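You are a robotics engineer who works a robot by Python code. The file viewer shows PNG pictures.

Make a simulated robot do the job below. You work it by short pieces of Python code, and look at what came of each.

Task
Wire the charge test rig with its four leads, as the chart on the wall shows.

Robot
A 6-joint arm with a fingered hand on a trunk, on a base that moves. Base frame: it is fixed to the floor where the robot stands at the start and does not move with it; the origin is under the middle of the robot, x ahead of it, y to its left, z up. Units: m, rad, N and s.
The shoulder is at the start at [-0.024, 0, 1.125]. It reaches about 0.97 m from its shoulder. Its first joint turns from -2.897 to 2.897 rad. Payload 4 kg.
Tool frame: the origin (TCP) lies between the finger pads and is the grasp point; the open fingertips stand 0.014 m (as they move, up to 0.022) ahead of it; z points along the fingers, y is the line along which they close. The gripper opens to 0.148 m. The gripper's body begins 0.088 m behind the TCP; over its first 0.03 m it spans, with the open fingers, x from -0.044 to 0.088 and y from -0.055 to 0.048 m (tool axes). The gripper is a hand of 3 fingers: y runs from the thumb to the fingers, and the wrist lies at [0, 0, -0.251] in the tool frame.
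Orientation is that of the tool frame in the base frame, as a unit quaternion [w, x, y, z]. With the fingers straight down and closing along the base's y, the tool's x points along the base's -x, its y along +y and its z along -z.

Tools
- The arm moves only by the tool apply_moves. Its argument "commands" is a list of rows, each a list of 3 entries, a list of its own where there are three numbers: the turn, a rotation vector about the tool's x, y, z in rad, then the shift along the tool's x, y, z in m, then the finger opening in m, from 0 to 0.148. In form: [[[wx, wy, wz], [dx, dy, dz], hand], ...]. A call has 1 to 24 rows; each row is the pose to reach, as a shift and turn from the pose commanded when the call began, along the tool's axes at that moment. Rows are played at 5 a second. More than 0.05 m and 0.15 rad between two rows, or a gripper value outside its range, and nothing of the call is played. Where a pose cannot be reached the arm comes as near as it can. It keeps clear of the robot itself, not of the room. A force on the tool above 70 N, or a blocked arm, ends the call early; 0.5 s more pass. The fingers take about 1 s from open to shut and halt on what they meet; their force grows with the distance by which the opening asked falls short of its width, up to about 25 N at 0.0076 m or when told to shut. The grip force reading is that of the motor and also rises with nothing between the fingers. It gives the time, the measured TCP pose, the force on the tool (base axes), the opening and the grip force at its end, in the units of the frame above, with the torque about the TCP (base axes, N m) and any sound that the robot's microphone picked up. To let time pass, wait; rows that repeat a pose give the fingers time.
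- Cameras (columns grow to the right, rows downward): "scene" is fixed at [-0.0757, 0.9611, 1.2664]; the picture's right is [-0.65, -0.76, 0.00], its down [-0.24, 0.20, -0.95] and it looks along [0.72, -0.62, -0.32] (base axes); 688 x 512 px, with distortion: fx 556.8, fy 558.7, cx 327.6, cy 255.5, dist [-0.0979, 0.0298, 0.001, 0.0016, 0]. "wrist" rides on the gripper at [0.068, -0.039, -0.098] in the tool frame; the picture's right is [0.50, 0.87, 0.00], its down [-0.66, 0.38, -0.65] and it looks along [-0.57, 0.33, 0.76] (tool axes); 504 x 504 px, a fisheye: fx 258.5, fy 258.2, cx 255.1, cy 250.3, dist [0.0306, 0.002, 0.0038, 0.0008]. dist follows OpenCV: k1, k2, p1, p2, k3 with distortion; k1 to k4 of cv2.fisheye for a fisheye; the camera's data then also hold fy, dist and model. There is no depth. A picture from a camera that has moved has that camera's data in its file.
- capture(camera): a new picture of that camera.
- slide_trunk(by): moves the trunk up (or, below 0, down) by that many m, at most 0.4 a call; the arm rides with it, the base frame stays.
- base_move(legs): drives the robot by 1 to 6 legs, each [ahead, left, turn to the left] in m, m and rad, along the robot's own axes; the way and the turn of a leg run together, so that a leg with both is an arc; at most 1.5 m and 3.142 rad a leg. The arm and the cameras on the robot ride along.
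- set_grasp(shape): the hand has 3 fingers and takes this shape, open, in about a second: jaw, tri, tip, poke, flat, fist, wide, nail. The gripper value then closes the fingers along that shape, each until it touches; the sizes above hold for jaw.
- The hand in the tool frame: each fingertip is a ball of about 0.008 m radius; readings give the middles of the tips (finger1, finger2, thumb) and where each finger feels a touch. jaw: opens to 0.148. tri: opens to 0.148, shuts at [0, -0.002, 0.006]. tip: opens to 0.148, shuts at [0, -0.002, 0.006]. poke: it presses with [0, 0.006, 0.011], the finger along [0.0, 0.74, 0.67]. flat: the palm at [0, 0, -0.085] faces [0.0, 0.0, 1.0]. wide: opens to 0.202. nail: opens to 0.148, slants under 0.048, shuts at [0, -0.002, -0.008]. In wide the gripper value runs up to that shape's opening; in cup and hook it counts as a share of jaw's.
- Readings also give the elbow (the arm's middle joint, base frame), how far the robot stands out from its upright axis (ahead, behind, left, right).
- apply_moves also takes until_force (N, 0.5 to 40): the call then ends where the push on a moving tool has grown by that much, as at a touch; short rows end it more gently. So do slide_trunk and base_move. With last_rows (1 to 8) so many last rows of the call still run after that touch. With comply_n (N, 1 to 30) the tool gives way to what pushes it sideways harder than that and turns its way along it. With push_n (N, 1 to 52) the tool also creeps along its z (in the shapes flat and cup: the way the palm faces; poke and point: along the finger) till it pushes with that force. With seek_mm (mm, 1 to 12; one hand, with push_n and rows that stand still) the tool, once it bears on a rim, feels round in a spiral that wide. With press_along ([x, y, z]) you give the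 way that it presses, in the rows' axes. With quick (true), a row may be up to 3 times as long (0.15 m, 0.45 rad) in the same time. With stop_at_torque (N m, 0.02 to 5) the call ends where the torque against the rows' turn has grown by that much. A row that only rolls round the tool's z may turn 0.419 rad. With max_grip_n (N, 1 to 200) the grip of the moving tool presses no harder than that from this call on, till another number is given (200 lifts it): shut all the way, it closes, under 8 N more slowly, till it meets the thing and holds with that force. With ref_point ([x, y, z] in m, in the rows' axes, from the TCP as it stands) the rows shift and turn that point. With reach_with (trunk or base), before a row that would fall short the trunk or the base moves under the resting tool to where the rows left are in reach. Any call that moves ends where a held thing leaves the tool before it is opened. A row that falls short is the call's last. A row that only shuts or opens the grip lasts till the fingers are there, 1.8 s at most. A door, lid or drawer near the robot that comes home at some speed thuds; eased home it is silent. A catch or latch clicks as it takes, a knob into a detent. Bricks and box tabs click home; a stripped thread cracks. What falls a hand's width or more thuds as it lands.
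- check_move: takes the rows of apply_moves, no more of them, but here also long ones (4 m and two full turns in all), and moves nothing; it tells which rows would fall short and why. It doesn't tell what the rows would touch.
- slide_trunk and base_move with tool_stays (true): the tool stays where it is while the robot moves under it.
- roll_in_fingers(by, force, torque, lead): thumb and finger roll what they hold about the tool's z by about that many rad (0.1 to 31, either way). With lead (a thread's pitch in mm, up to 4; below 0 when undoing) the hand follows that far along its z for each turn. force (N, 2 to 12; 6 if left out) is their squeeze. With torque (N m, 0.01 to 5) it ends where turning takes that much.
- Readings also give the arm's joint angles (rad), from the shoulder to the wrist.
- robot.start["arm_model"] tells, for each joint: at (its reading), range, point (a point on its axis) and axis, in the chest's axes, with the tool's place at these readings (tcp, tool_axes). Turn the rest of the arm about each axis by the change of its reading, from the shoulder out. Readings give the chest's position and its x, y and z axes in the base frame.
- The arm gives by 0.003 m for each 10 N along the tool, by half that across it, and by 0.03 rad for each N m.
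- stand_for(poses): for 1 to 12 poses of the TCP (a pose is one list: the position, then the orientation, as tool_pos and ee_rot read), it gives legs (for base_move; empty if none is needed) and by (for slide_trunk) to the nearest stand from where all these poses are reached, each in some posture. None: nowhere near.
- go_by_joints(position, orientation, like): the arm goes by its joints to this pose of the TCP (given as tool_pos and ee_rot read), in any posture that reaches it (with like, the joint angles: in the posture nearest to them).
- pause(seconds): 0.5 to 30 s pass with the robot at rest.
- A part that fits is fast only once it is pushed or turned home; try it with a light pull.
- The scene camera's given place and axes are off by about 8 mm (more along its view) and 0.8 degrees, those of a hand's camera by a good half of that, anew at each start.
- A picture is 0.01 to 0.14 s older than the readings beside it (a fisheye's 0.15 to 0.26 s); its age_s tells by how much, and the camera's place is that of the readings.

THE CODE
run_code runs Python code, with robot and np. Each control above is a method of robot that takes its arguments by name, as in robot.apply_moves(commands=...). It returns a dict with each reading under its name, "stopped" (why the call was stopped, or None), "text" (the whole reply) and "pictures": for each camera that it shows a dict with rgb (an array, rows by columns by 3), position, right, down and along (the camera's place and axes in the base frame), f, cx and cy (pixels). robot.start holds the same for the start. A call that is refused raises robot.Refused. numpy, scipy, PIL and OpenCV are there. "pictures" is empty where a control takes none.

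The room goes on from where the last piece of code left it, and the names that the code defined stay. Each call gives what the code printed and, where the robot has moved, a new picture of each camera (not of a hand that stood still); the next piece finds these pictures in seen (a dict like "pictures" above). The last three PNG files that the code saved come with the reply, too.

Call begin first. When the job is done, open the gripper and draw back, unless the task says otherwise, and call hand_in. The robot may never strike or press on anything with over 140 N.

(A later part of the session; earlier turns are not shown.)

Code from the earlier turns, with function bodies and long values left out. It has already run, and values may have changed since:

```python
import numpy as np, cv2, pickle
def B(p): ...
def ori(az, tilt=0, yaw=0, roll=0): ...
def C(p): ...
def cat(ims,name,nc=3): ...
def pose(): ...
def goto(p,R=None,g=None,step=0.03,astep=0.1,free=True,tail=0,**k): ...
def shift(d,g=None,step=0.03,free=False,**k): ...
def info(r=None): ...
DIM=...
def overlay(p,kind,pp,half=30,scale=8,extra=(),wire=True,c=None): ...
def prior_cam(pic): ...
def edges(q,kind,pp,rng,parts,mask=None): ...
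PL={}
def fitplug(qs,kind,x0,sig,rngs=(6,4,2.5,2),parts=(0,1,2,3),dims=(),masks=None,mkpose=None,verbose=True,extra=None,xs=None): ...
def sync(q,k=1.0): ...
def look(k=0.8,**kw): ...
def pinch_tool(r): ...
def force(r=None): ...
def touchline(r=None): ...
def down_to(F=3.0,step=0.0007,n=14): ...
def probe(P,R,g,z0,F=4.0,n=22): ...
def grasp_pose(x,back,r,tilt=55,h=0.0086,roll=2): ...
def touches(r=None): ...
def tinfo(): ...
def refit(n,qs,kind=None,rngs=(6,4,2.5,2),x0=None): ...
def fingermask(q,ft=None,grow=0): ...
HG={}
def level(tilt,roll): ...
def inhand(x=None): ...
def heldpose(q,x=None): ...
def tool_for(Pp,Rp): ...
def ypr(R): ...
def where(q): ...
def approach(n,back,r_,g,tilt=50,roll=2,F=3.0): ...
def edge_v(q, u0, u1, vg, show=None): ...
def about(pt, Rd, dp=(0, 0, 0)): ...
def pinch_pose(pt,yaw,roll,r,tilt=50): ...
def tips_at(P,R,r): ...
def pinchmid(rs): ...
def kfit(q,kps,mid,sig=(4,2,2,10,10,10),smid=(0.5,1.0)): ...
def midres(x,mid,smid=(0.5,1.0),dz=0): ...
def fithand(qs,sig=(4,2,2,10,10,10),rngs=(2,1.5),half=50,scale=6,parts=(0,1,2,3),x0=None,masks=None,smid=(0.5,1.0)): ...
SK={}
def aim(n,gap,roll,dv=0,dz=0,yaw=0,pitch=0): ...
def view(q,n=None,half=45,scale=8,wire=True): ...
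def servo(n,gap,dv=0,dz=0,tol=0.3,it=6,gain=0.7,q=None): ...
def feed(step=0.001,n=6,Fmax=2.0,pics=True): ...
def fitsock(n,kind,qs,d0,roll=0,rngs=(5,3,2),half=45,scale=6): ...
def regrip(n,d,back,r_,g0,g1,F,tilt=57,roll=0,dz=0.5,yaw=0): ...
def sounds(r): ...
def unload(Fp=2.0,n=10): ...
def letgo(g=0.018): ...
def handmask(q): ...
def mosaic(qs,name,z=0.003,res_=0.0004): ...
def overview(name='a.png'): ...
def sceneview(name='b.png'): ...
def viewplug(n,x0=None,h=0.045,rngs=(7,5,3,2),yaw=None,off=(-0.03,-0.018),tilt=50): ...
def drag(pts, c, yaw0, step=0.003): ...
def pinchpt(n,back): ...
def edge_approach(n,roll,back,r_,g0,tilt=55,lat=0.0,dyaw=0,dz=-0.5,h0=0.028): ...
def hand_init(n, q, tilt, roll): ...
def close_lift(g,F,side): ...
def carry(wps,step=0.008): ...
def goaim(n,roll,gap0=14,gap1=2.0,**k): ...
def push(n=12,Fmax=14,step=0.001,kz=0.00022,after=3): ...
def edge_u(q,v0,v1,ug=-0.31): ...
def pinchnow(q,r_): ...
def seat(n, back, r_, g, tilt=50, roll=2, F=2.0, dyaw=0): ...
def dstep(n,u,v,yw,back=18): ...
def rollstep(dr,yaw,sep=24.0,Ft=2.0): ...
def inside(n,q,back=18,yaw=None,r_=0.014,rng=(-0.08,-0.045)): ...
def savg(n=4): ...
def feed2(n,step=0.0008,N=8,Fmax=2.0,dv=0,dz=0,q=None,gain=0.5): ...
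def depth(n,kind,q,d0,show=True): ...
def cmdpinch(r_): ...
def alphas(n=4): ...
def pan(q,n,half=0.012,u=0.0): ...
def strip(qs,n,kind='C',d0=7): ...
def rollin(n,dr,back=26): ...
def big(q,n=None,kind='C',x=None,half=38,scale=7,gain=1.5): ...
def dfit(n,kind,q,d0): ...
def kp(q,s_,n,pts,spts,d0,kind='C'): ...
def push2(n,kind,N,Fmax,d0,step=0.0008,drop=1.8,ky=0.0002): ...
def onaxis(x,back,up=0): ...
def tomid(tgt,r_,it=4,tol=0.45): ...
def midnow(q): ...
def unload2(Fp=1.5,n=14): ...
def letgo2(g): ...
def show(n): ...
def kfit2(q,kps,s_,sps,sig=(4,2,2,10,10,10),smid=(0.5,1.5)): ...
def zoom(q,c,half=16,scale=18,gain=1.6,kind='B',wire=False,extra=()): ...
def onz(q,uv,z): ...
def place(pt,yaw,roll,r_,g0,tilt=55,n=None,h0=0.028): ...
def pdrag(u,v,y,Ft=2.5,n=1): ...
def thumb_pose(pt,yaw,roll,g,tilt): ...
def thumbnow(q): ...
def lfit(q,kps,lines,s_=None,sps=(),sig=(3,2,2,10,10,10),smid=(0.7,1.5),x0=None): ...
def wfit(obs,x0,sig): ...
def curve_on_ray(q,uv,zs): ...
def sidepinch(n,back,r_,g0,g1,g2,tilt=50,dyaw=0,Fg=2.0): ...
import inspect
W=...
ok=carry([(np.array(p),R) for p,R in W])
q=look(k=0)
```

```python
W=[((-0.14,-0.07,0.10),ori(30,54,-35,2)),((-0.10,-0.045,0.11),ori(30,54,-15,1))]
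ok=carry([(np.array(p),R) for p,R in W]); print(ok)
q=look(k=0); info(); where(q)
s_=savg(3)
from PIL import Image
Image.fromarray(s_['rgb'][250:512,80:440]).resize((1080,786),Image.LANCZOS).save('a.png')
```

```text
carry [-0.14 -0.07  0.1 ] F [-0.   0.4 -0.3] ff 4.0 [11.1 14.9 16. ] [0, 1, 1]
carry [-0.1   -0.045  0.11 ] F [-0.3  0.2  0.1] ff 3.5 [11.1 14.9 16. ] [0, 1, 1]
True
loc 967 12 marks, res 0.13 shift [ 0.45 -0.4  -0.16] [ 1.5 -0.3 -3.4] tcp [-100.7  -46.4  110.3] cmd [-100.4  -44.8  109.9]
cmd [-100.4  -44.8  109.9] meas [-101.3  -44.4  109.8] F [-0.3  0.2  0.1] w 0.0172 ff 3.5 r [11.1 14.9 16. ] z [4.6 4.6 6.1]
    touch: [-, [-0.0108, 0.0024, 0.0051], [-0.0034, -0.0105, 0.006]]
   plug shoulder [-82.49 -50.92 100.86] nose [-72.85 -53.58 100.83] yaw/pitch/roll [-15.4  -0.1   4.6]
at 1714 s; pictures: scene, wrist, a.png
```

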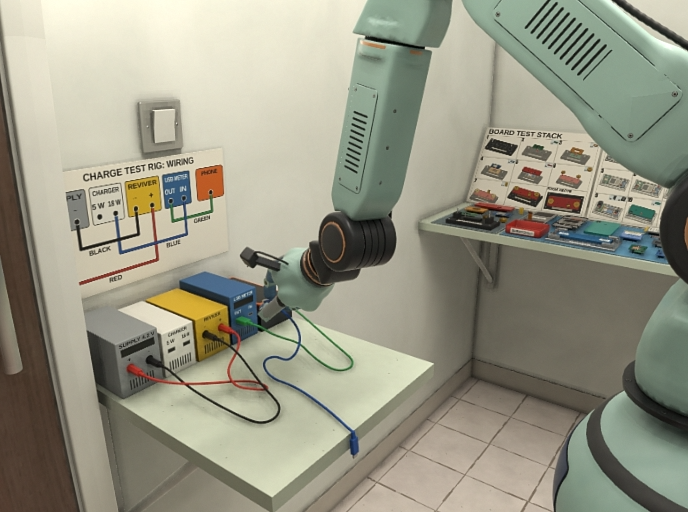

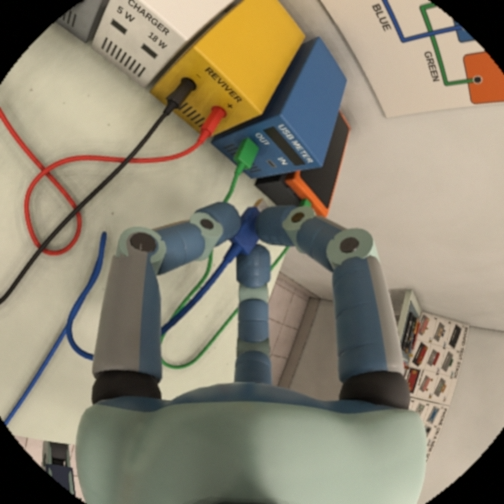

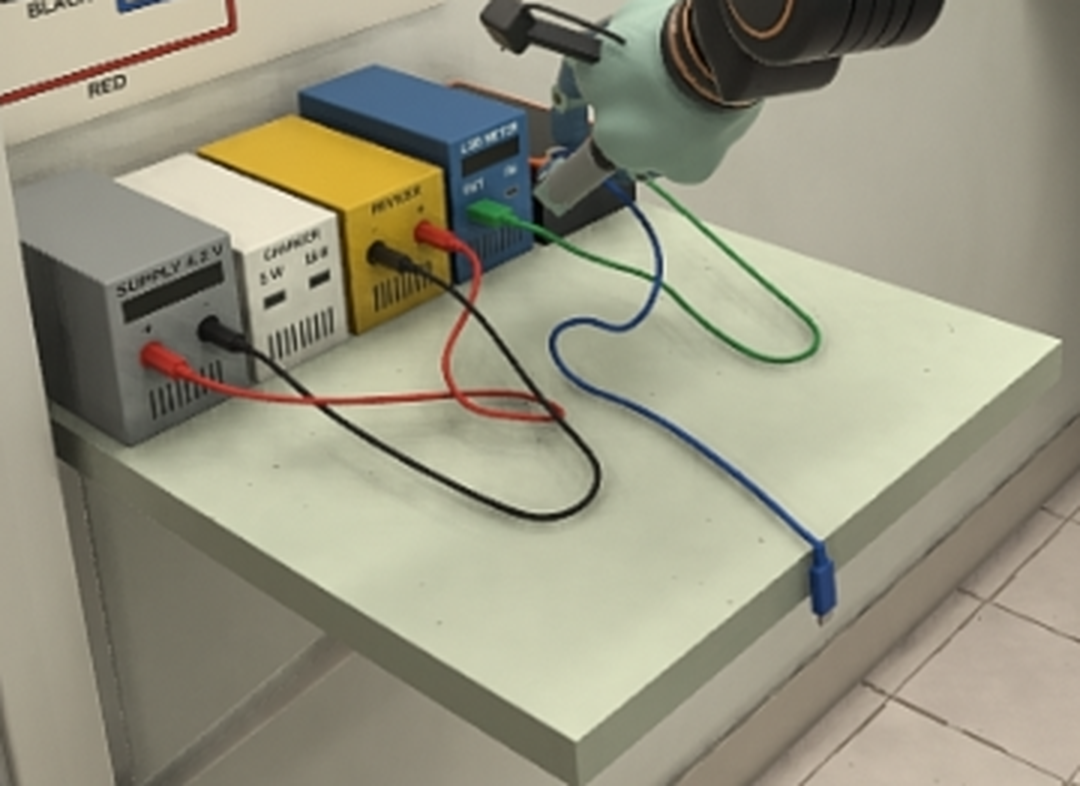

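```python
W=[((-0.08,0.0,0.11),ori(30,54,-3,0)),((-0.072,0.035,0.10),ori(30,54,0,0)),((-0.066,0.057,0.078),ori(30,54,0,-2))]
ok=carry([(np.array(p),R) for p,R in W]); print(ok)
q=look(k=0.6); info(); where(q)
x=fithand([q]); print(HG['x']); where(q)
```

```text
carry [-0.08  0.    0.11] F [ 0.6 -0.2 -0.6] ff 4.1 [11.1 14.9 16. ] [0, 1, 1]
carry [-0.072  0.035  0.1  ] F [ 0.3  0.  -0.3] ff 3.8 [11.1 14.9 16. ] [0, 1, 1]
carry [-0.066  0.057  0.078] F [-0.1  0.3 -0.2] ff 4.3 [11.1 14.9 16. ] [0, 1, 1]
True
loc 971 8 marks, res 0.12 shift [ 0.1  -0.67 -0.07] [ 0.5  0.1 -0.5] tcp [-65.6  55.2  77. ] cmd [-66.1  57.   77.7]
cmd [-65.8  56.   77.3] meas [-66.4  57.1  76.9] F [-0.1  0.3 -0.2] w 0.0172 ff 4.3 r [11.1 14.9 16. ] z [4.6 4.6 6.1]
    touch: [-, [-0.0096, 0.0029, 0.0054], [-0.0027, -0.0105, 0.0066]]
   plug shoulder [-46.81  55.21  67.66] nose [-36.81  55.19  67.7 ] yaw/pitch/roll [-0.1  0.2  1.5]
fit [ 18.02   0.57 -10.34   1.1   -4.59   3.98] n [66] med res px 0.24
   off the pinch middle (left, up) [-0.12  0.13]
[ 18.0208   0.5664 -10.3429   1.0956  -4.587    3.9763]
   plug shoulder [-46.83  55.49  67.99] nose [-36.84  55.68  67.92] yaw/pitch/roll [ 1.1 -0.4  2. ]
at 1718 s; pictures: scene, wrist
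```

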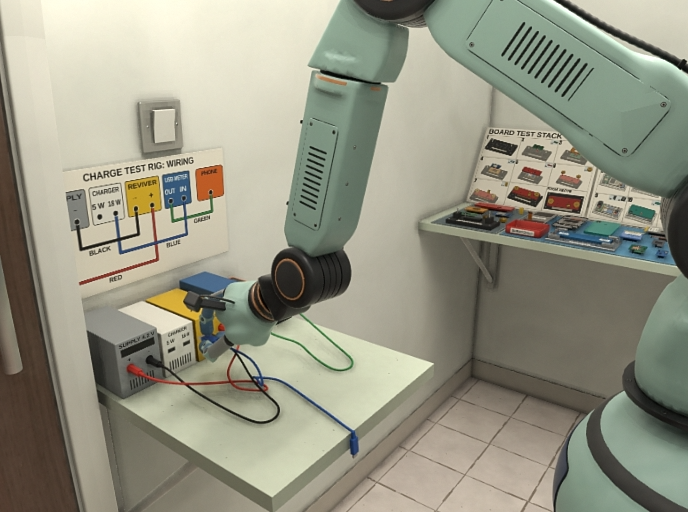

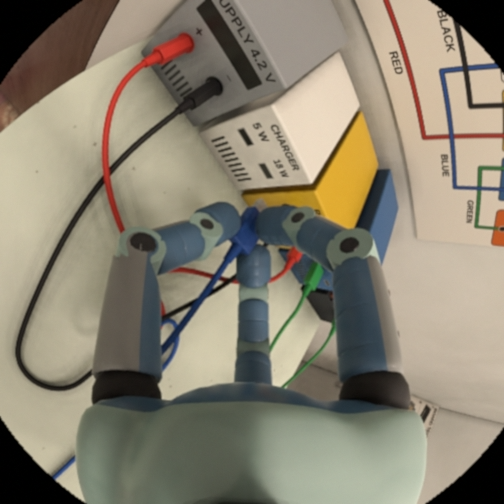

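```python
P,R=aim('C18',14,0,dz=6); r=goto(P,R,step=0.005,astep=0.04,tail=2,free=False); q=look(k=0.6); where(q); info()
x=fithand([q]); where(q)
im=view(q,'C18',half=45,scale=8)
try:
    Image.fromarray(im).save('a.png')
except Exception as e:
    print(type(im),e)
```

```text
loc 972 7 marks, res 0.15 shift [-0.24 -0.64  0.39] [-0.8 -0.4  0.1] tcp [-42.4  54.9  60.6] cmd [-42.8  57.2  59.8]
   plug shoulder [-23.6   54.48  51.78] nose [-13.6   54.49  51.78] yaw/pitch/roll [ 0.1  0.  -0.3]
cmd [-42.6  55.8  60.3] meas [-42.7  55.4  60.4] F [ 0.2  0.1 -0. ] w 0.0172 ff 4.0 r [11.1 14.9 16. ] z [4.6 4.6 6.1]
    touch: [-, [-0.0104, 0.003, 0.0052], [-0.0026, -0.0108, 0.0055]]
fit [ 18.07   0.33 -11.27   0.05  -7.43   1.2 ] n [63] med res px 0.24
   off the pinch middle (left, up) [-0.02  0.14]
   plug shoulder [-23.47  54.17  50.88] nose [-13.49  53.97  50.4 ] yaw/pitch/roll [-1.1 -2.7 -3. ]
at 1720 s; pictures: scene, wrist, a.png
```

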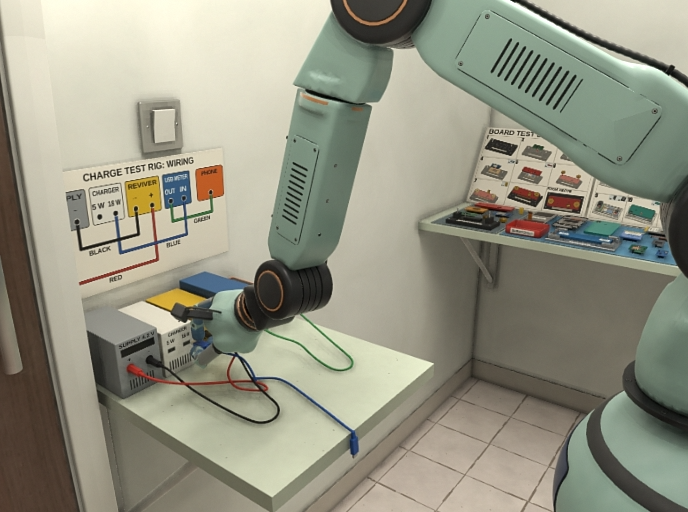

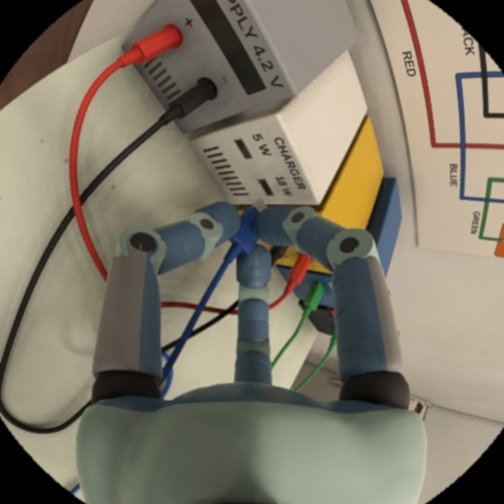

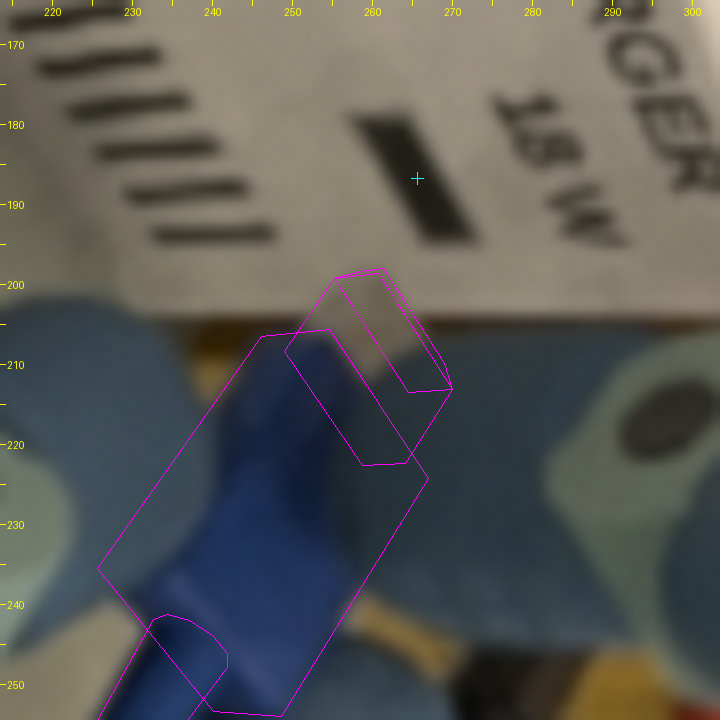

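```python
q1=q
s_=savg(5)
def hplug(q):
    P,R=heldpose(q); return P,R
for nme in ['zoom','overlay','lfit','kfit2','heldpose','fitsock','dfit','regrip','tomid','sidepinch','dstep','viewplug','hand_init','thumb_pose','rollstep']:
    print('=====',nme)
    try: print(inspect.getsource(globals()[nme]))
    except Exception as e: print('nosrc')
Image.fromarray(s_['rgb'][320:390,150:240]).resize((1080,840),Image.BICUBIC).save('a.png')
```

```text
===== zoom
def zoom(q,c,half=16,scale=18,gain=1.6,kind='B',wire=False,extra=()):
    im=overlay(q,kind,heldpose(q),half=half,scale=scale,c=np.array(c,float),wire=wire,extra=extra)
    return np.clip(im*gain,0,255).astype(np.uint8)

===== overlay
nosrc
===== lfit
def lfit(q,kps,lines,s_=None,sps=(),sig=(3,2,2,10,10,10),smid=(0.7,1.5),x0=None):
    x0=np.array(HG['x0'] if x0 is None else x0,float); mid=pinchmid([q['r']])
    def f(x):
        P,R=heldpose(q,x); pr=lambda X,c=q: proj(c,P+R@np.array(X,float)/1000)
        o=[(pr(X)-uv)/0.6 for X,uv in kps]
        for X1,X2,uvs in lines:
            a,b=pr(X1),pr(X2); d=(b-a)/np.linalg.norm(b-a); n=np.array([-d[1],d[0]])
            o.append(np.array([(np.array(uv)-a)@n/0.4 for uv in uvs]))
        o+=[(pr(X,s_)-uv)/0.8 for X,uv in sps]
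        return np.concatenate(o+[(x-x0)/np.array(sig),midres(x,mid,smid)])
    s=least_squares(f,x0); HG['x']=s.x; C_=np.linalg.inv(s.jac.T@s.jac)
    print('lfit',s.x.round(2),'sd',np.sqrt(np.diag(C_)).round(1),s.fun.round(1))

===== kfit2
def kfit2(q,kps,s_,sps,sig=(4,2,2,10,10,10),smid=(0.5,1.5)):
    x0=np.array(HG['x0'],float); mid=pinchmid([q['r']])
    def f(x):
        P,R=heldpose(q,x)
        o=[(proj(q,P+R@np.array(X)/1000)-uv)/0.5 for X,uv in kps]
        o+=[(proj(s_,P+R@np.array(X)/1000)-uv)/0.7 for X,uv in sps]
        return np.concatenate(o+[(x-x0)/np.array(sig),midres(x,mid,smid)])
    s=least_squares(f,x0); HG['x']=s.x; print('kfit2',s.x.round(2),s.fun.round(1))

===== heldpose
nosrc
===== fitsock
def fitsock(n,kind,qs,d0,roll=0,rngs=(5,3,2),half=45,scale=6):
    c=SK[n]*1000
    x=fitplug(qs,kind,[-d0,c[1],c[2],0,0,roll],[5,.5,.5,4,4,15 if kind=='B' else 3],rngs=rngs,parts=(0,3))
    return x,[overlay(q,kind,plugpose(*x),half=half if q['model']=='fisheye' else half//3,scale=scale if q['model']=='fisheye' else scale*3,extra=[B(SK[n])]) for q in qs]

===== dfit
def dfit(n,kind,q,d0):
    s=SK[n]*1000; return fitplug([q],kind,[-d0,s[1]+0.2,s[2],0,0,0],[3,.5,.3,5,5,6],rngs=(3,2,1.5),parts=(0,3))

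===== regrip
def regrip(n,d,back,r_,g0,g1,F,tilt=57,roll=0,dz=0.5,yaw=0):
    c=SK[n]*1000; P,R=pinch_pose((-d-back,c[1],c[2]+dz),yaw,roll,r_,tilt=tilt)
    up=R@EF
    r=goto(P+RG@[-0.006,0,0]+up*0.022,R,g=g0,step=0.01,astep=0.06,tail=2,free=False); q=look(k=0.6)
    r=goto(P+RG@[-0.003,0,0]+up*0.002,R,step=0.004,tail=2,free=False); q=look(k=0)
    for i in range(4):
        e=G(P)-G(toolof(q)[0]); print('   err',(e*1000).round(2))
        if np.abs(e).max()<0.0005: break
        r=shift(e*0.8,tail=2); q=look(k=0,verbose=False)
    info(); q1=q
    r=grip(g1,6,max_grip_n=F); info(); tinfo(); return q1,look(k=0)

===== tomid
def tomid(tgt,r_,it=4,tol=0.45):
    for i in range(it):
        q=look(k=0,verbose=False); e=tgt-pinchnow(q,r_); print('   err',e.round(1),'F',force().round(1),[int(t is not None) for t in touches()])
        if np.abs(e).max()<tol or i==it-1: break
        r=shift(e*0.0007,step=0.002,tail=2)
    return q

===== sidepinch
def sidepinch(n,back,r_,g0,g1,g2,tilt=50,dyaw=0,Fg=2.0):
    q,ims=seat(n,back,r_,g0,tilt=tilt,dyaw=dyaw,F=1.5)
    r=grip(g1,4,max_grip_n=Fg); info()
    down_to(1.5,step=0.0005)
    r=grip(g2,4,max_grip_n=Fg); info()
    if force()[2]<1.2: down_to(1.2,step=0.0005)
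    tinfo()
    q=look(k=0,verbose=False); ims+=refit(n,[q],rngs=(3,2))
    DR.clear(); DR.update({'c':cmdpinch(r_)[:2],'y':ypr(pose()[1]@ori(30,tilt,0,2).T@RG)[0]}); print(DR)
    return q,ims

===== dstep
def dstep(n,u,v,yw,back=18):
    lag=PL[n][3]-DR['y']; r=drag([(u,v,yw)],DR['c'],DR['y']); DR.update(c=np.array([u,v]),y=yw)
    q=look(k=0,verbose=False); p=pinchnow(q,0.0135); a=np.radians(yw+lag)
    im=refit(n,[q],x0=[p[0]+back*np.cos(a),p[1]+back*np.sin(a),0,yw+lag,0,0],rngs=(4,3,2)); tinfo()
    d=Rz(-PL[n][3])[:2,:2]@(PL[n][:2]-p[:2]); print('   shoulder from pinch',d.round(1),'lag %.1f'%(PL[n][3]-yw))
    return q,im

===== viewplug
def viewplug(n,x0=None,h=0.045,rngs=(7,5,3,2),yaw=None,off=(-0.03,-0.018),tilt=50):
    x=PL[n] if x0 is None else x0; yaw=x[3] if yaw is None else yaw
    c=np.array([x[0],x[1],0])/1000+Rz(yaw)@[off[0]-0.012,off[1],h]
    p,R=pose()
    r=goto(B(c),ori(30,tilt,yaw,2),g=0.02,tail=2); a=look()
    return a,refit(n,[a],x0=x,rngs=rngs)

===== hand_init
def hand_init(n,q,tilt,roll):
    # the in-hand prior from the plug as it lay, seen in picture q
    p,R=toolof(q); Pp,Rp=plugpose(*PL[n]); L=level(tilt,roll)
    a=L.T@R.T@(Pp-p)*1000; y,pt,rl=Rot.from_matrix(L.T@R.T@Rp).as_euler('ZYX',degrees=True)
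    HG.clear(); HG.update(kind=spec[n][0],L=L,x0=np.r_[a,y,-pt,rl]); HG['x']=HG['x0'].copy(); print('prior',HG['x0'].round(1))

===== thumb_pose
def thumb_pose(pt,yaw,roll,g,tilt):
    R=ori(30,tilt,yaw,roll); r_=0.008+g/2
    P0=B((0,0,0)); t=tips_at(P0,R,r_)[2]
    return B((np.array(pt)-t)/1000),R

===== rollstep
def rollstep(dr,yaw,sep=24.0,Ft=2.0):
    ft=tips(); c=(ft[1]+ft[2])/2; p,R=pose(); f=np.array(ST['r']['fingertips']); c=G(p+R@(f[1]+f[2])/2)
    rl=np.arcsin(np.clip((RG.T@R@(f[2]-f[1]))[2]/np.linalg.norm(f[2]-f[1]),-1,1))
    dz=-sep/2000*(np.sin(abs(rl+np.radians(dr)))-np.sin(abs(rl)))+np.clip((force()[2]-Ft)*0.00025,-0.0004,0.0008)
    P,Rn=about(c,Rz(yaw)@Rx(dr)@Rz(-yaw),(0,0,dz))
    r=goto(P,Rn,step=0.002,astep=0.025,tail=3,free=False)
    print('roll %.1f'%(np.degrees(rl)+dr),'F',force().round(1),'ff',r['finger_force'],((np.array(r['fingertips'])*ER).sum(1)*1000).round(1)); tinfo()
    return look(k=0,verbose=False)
at 1720 s; pictures: a.png
```

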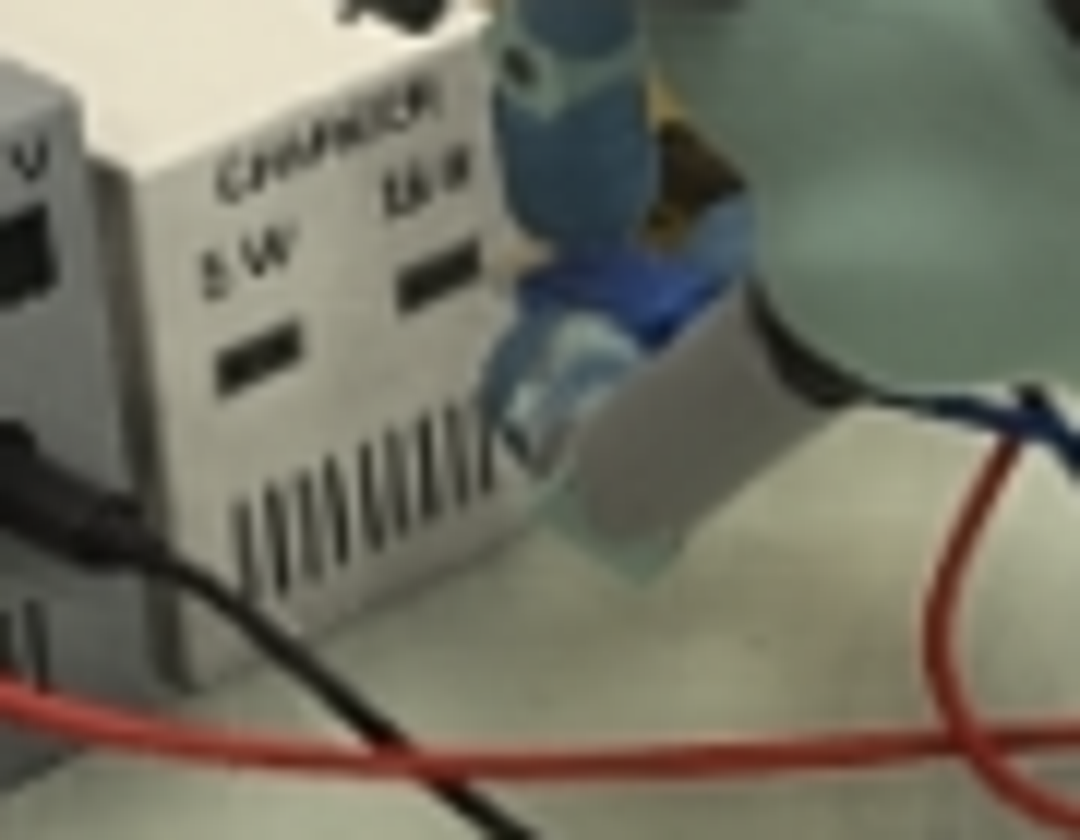

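```python
P,R=heldpose(q1)
a=overlay(s_,'A',(P,R),half=20,scale=18,extra=[B(SK['C18']),B(SK['C5'])])
b=zoom(q1,(250,225),half=36,scale=10,gain=1.8,kind='A',wire=False)
c=zoom(q1,(250,225),half=36,scale=10,gain=1.8,kind='A',wire=True)
cat([a,b,c],'a.png',3); print(DIM)
```

```text
{'B': {'L': 23.2, 'w': 10.6, 'h': 9, 'T': 16}, 'A': {'L': 23.1, 'w': 15, 'h': 6.7, 'T': 10, 'tw': 11.8, 'th': 4.3}, 'C': {'L': 23.1, 'w': 11.2, 'h': 5.4, 'T': 7.4, 'tw': 8, 'th': 2.2}}
at 1720 s; pictures: none, as the robot has not moved
```

View /tmp/a.png

```text
The path /tmp/a.png does not exist. Please provide a valid path.
```

```python
import os
print(os.getcwd(), [f for f in os.listdir('.') if f.endswith('png')][:20])
cat([a,b,c],'a',3)
```

```text
/workdir/runs/start0 ['a.png', 'c.png', 'd.png', 'e.png', 'f.png', 'b.png']
Traceback (most recent call last):
  File "code283", line 3, in <module>
    cat([a,b,c],'a',3)
    ~~~^^^^^^^^^^^^^^^
  File "code18", line 16, in cat
    Image.fromarray(np.vstack([np.hstack(ims[i:i+nc]) for i in range(0,len(ims),nc)])).save(name)
    ~~~~~~~~~~~~~~~~~~~~~~~~~~~~~~~~~~~~~~~~~~~~~~~~~~~~~~~~~~~~~~~~~~~~~~~~~~~~~~~~~~~~~~~^^^^^^
ValueError: unknown file extension:
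at 1720 s; pictures: none, as the robot has not moved
```

```python
cat([a,b,c],'b.png',3); print(a.shape,b.shape,c.shape)
```

```text
(720, 720, 3) (720, 720, 3) (720, 720, 3)
at 1720 s; pictures: none, as the robot has not moved
```

View /workdir/runs/start0/b.png

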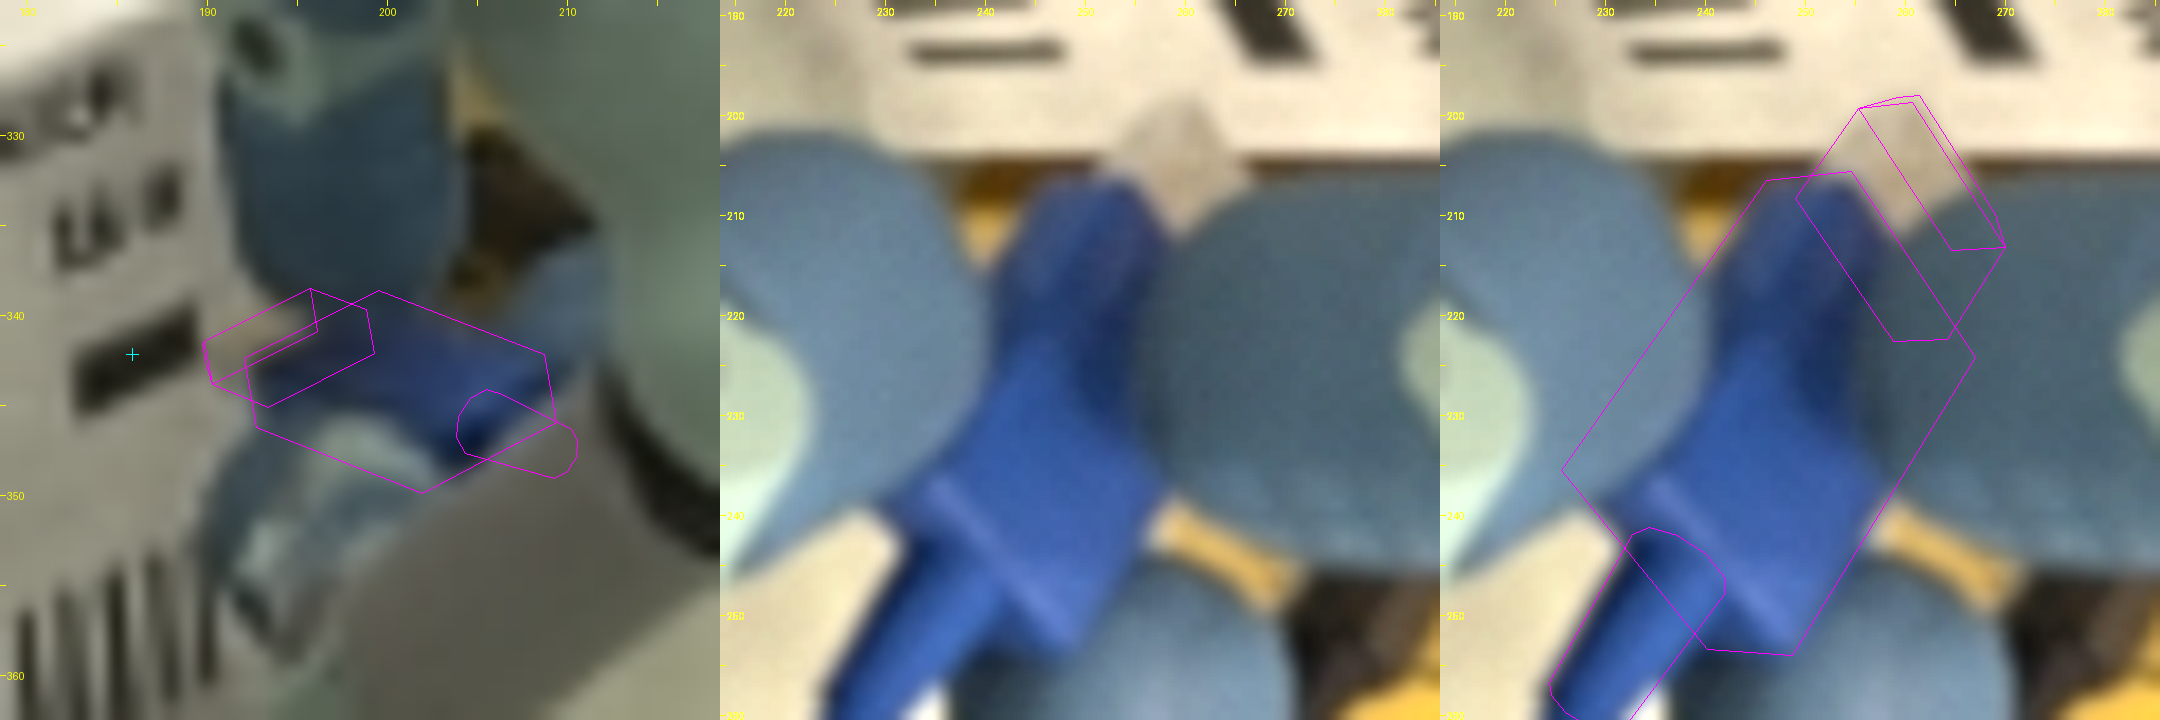

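```python
HG['x']=np.array([18.05,0.38,-11.0,0.3,-6.4,2.0])
P,R=aim('C18',10,0,dz=2); r=goto(P,R,step=0.003,astep=0.03,tail=2,free=False); q=look(k=0.6); where(q); info()
P,R=aim('C18',4.5,0); r=goto(P,R,step=0.003,tail=2,free=False); info()
q=servo('C18',2.5); info()
s_=savg(5)
P,R=heldpose(q)
a=overlay(s_,'A',(P,R),half=16,scale=18,extra=[B(SK['C18']),B(SK['C5'])])
b=zoom(q,(255,212),half=24,scale=12,gain=1.6,kind='A',wire=False)
c=zoom(q,(255,212),half=24,scale=12,gain=1.6,kind='A',wire=True,extra=[B(SK['C18'])])
cat([a,b,c],'c.png',3)
```

```text
loc 978 6 marks, res 0.16 shift [-0.03 -1.25  0.17] [-1.1 -0.2  0.3] tcp [-39.5  56.6  56.8] cmd [-39.2  56.8  55.9]
   plug shoulder [-20.35  56.67  47.77] nose [-10.35  56.68  47.72] yaw/pitch/roll [ 0.  -0.3  0.2]
cmd [-39.3  56.7  56.4] meas [-39.3  59.4  56.2] F [0.2 0.4 0.1] w 0.0172 ff 4.0 r [11.1 14.9 16. ] z [4.6 4.6 6.1]
    touch: [-, [-0.0105, 0.0036, 0.0051], [-0.0031, -0.0119, 0.0063]]
cmd [-33.7  56.8  53.9] meas [-33.1  58.6  55. ] F [-0.  -0.1 -0.1] w 0.0158 ff 3.9 r [ 9.7 15.5 16.1] z [3.9 4.5 4.6]
    touch: [-, [-0.0097, 0.0044, 0.005], [-0.0029, -0.0094, 0.006]]
   err [ 2.62  0.11 -0.86] [ 0.1  0.  -0.3]
   err [ 0.06 -1.06  0.68] [ 0.1  0.  -0.3]
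   err [-0.06  0.3   0.13] [ 0.1  0.1 -0.3]
   err [-0.13 -0.47  0.25] [ 0.1  0.1 -0.3]
   err [ 0.14  0.33 -0.47] [ 0.8 -0.  -0.3]
   err [ 0.48  0.2  -0.62] [ 0.1  0.1 -0.3]
cmd [-31.8  56.2  53.7] meas [-33.   57.7  53.4] F [ 0.2  0.4 -0.4] w 0.0157 ff 3.9 r [ 9.7 15.5 16.1] z [3.9 4.5 4.6]
    touch: [-, [-0.0086, 0.0041, 0.0044], [-0.0035, -0.0101, 0.006]]
at 1726 s; pictures: scene, wrist, c.png
```

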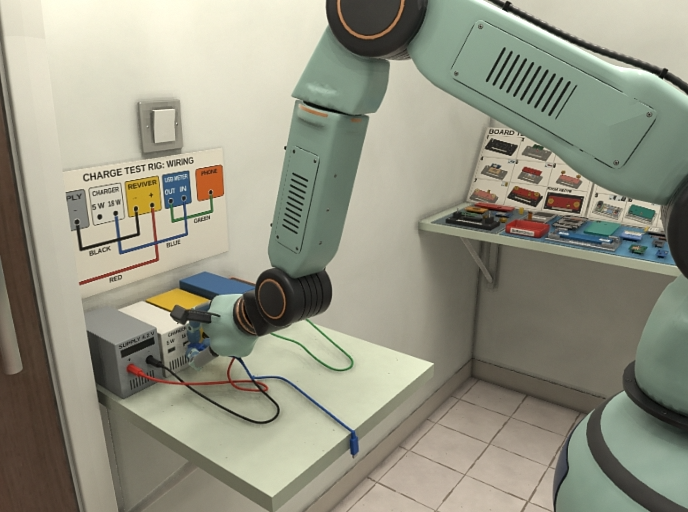

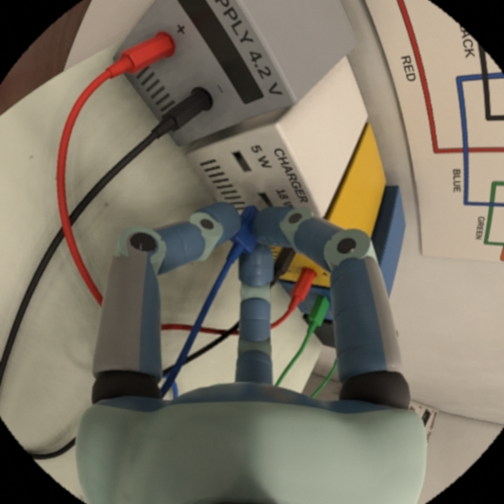

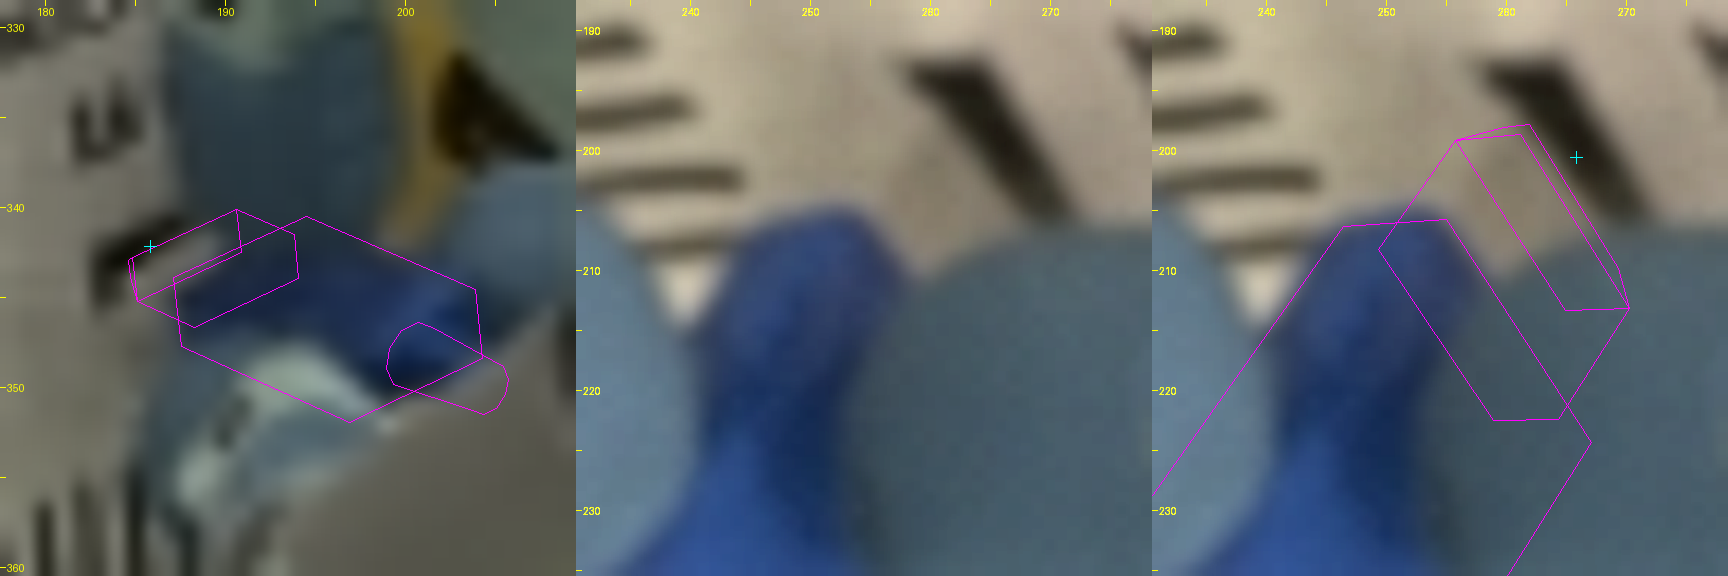

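```python
q=look(k=0); 
x=fithand([q]); where(q)
P,R=heldpose(q)
a=overlay(s_,'A',(P,R),half=16,scale=18,extra=[B(SK['C18']),B(SK['C5'])])
b=zoom(q,(250,225),half=36,scale=8,gain=1.8,kind='A',wire=False)
c=zoom(q,(250,225),half=36,scale=8,gain=1.8,kind='A',wire=True,extra=[B(SK['C18'])])
cat([a,b,c],'d.png',3); tinfo()
```

```text
loc 990 3 marks, res 0.12 shift [-0.22 -0.18  1.16] [-1.5 -0.8  0.4] tcp [-32.1  56.6  54.5] cmd [-31.8  56.2  53.7]
fit [ 18.63   1.02 -10.8    3.01  -7.    -0.49] n [59] med res px 0.21
   off the pinch middle (left, up) [-0.08  0.07]
   plug shoulder [-12.41  57.18  45.8 ] nose [-2.42 57.66 45.69] yaw/pitch/roll [ 2.8 -0.6 -3.1]
   tips [[-24.4, 58.3, 59.3], [-33.0, 43.4, 46.0], [-33.4, 71.4, 43.8]] contacts (rig axes, from tip) [None, [0.6, 6.1, 0.8], [1.0, -7.1, -0.8]]
at 1726 s; pictures: d.png
```

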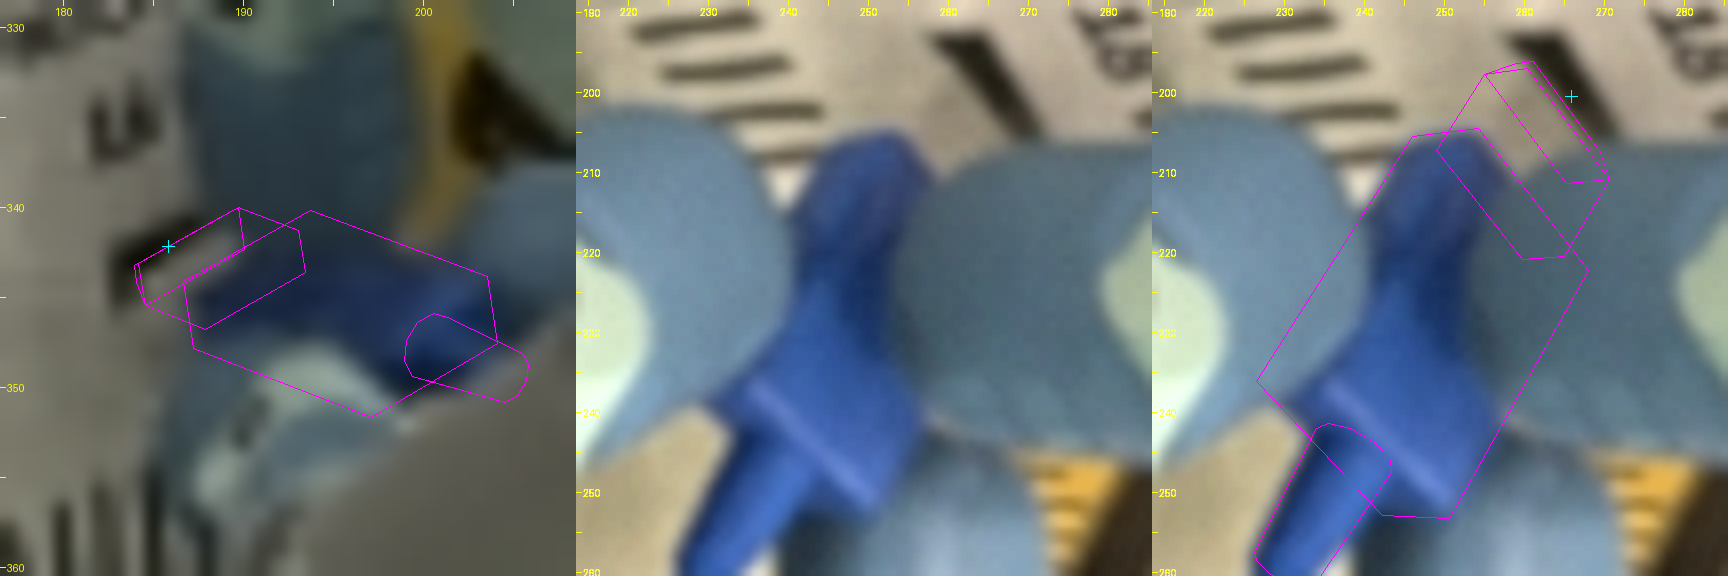

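```python
P,R=aim('C18',3.0,-1.0,yaw=0.5); p0,R0=pose()
# keep the same offset between command and measured
r=goto(P,R,step=0.002,astep=0.03,tail=2,free=False); info()
q=servo('C18',2.0); info()
x=fithand([q]); where(q)
s_=savg(5)
P,R=heldpose(q)
a=overlay(s_,'A',(P,R),half=16,scale=18,extra=[B(SK['C18']),B(SK['C5'])])
b=zoom(q,(255,212),half=24,scale=12,gain=1.6,kind='A',wire=False)
c=zoom(q,(255,212),half=24,scale=12,gain=1.6,kind='A',wire=True,extra=[B(SK['C18'])])
cat([a,b,c],'c.png',3)
```

```text
cmd [-32.8  56.5  53.4] meas [-32.1  58.5  53.5] F [0.1 0.2 0.1] w 0.0157 ff 4.0 r [ 9.7 15.5 16.1] z [3.9 4.5 4.6]
    touch: [-, [-0.0089, 0.0033, 0.0055], [-0.0022, -0.0103, 0.0053]]
   err [ 0.51  0.08 -0.2 ] [ 0.5  0.2 -1.2]
cmd [-32.8  56.5  53.4] meas [-32.1  58.5  53.5] F [0.1 0.2 0.1] w 0.0157 ff 4.0 r [ 9.7 15.5 16.1] z [3.9 4.5 4.6]
    touch: [-, [-0.0089, 0.0033, 0.0055], [-0.0022, -0.0103, 0.0053]]
fit [ 18.75   1.05 -10.79   3.06  -7.21  -3.05] n [58] med res px 0.17
   off the pinch middle (left, up) [-0.08  0.16]
   plug shoulder [-12.4   56.6   45.15] nose [-2.4  56.71 45.15] yaw/pitch/roll [ 0.6 -0.  -3.7]
at 1727 s; pictures: scene, wrist, c.png
```

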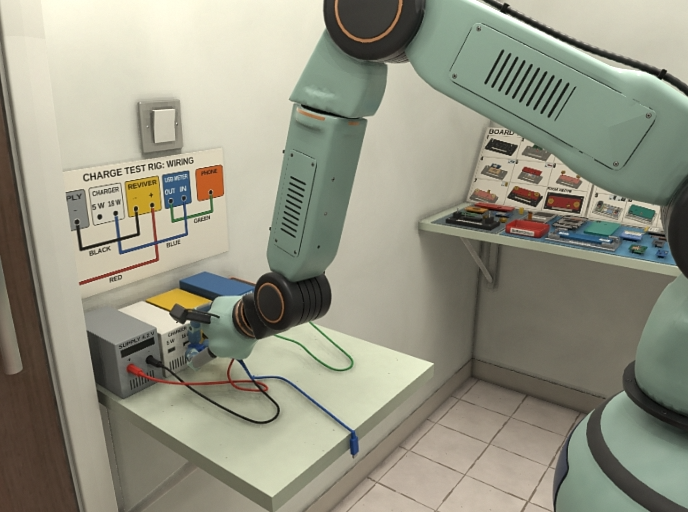

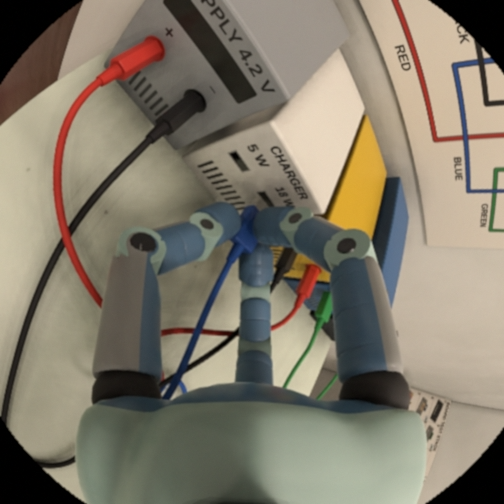

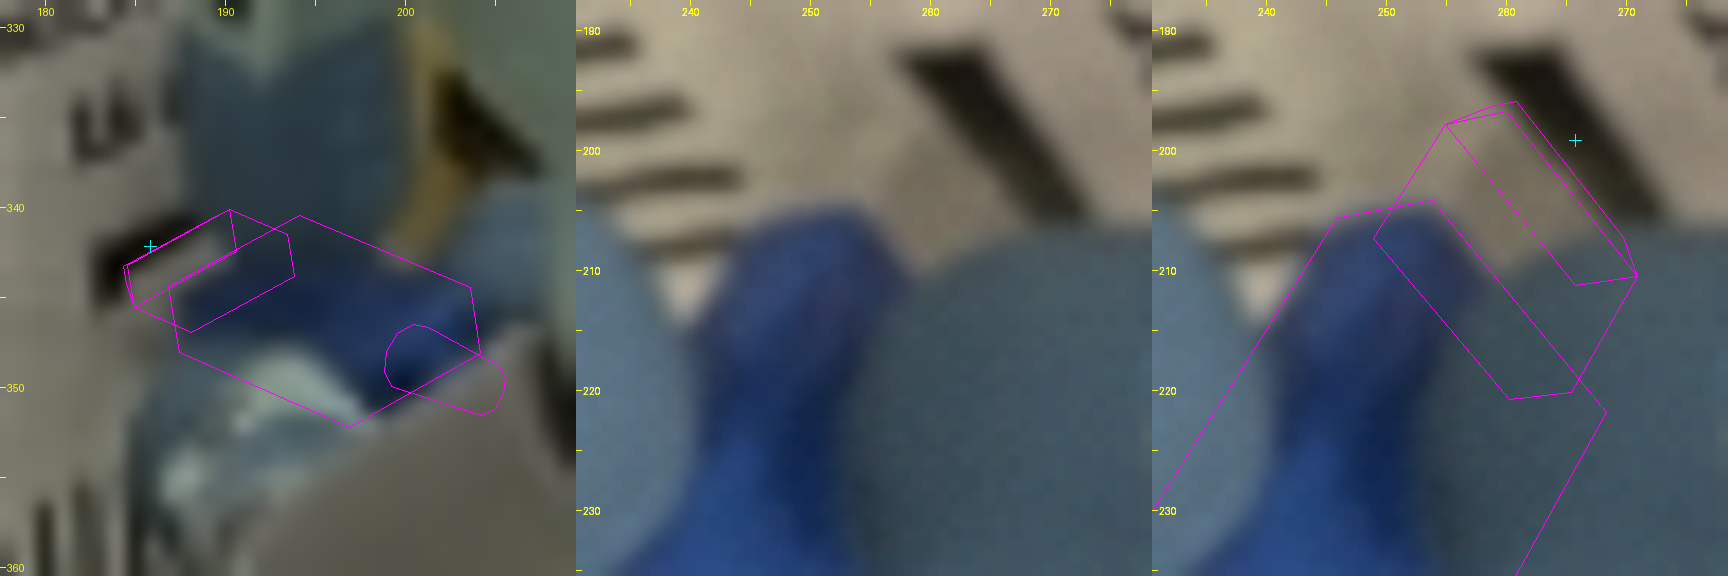

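```python
P,R=aim('C18',2.6,0.0,yaw=0.3)
r=goto(P,R,step=0.002,astep=0.03,tail=2,free=False); info()
q=servo('C18',1.6); info()
x=fithand([q]); where(q)
P,R=heldpose(q)
b=zoom(q,(255,212),half=24,scale=12,gain=1.6,kind='A',wire=False)
c=zoom(q,(255,212),half=24,scale=12,gain=1.6,kind='A',wire=True,extra=[B(SK['C18'])])
cat([b,c],'c.png',2)
```

```text
cmd [-32.6  56.1  53.3] meas [-32.1  58.2  52.8] F [-0.1  0.6  0.2] w 0.0157 ff 4.3 r [ 9.7 15.5 16.1] z [3.9 4.5 4.6]
    touch: [-, [-0.0089, 0.0043, 0.0048], [-0.0019, -0.0105, 0.0054]]
   err [ 0.33 -0.88 -0.77] [ 0.5  0.2 -0.2]
   err [-0.03 -0.29  0.1 ] [ 0.5  0.3 -0.2]
cmd [-32.3  55.5  52.8] meas [-30.9  57.6  53.6] F [-0.5  0.2  0.2] w 0.0157 ff 4.9 r [ 9.7 15.5 16.1] z [3.9 4.5 4.6]
    touch: [-, [-0.0094, 0.0035, 0.005], [-0.0015, -0.0107, 0.0059]]
fit [ 18.71   1.21 -10.71   3.53  -6.92  -2.77] n [61] med res px 0.21
   off the pinch middle (left, up) [-0.07  0.13]
   plug shoulder [-11.6   57.12  44.9 ] nose [-1.61 57.29 45.  ] yaw/pitch/roll [ 1.   0.6 -0. ]
at 1728 s; pictures: scene, wrist, c.png
```

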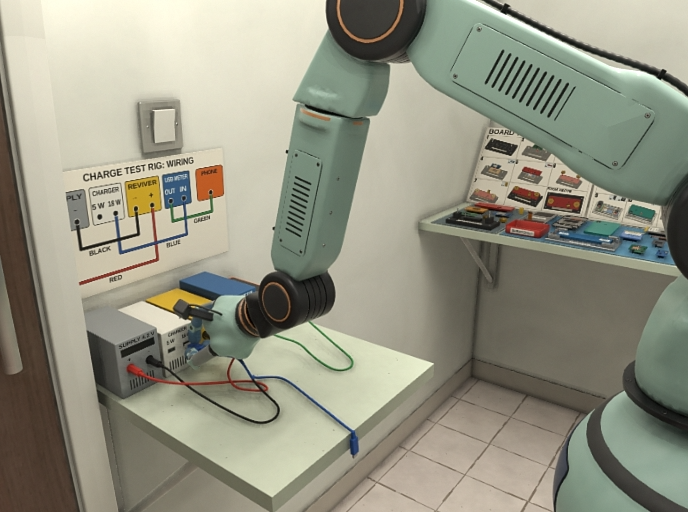

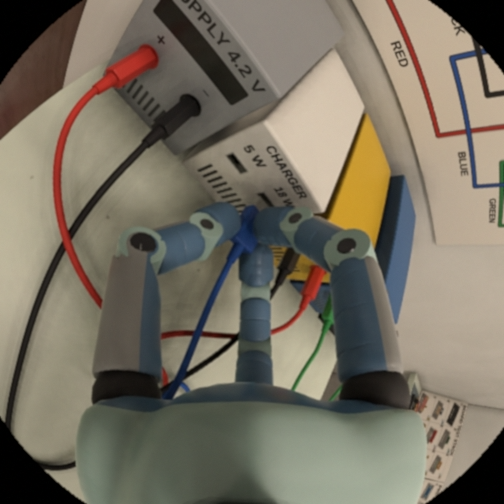

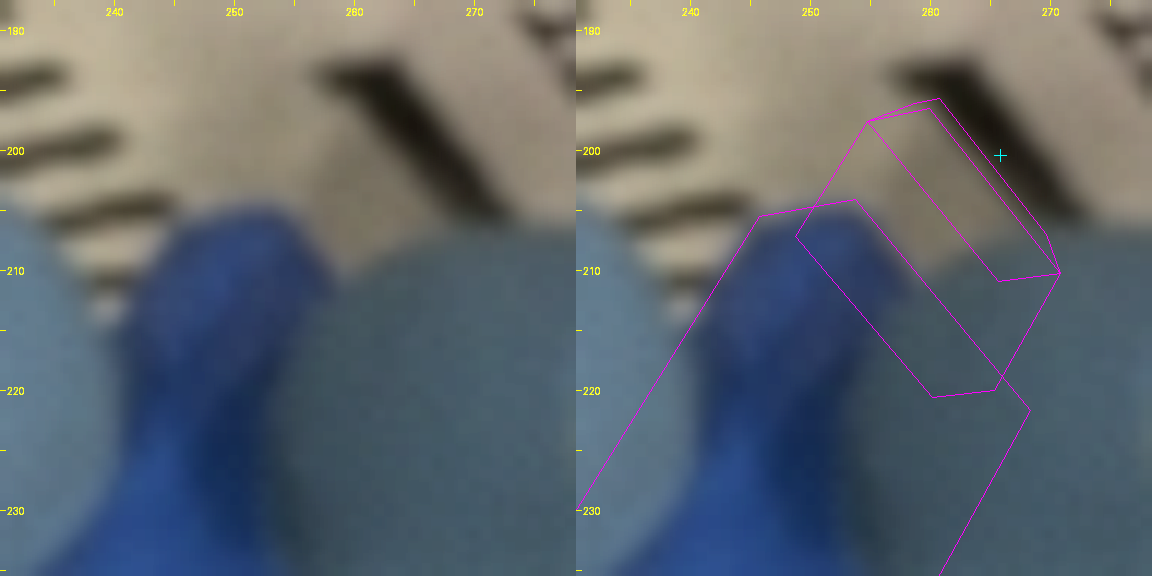

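```python
r=shift((0,-0.0003,0),tail=2)
out=feed(step=0.0008,n=7,Fmax=1.8)
q=out[-1]; x=fithand([q]); where(q); tinfo()
cat([zoom(o,(255,212),half=24,scale=10,gain=1.6,kind='A',wire=False) for o in out[-3:]],'c.png',3)
```

```text
nose [-1.4 57.2 44.5] F [-0.2  0.4  0.4] ff 4.3 r [ 9.7 15.4 16.1] [0, 1, 1] []
nose [-0.1 57.1 44.5] F [-0.3 -0.1  0.1] ff 4.2 r [ 9.7 15.4 16.1] [0, 1, 1] []
nose [ 0.7 57.  44.8] F [-0.6  0.1  0.3] ff 3.9 r [ 9.7 15.4 16.1] [0, 1, 1] []
nose [ 0.7 57.  45.7] F [-0.3  0.1  0. ] ff 4.0 r [ 9.7 15.4 16.1] [0, 1, 1] []
nose [ 1.5 56.9 45.9] F [-1.6  0.3 -0.1] ff 4.2 r [ 9.7 15.4 16.1] [0, 1, 1] []
nose [ 2.1 56.9 45.3] F [-2.4  0.5 -0.2] ff 9.0 r [ 6.2 14.1 15.4] [1, 1, 1] []
fit [ 18.49   1.19 -10.54   4.46  -8.76  -1.39] n [60] med res px 0.15
   off the pinch middle (left, up) [ 0.05 -0.21]
   plug shoulder [-8.19 56.66 45.31] nose [ 1.8  57.01 45.08] yaw/pitch/roll [ 2.  -1.3  1.3]
   tips [[-22.3, 56.4, 56.9], [-25.9, 43.3, 46.3], [-26.3, 71.3, 44.8]] contacts (rig axes, from tip) [[4.2, -3.8, -7.6], [0.4, 6.4, -0.9], [0.4, -6.1, 0.3]]
at 1735 s; pictures: scene, wrist, c.png
```

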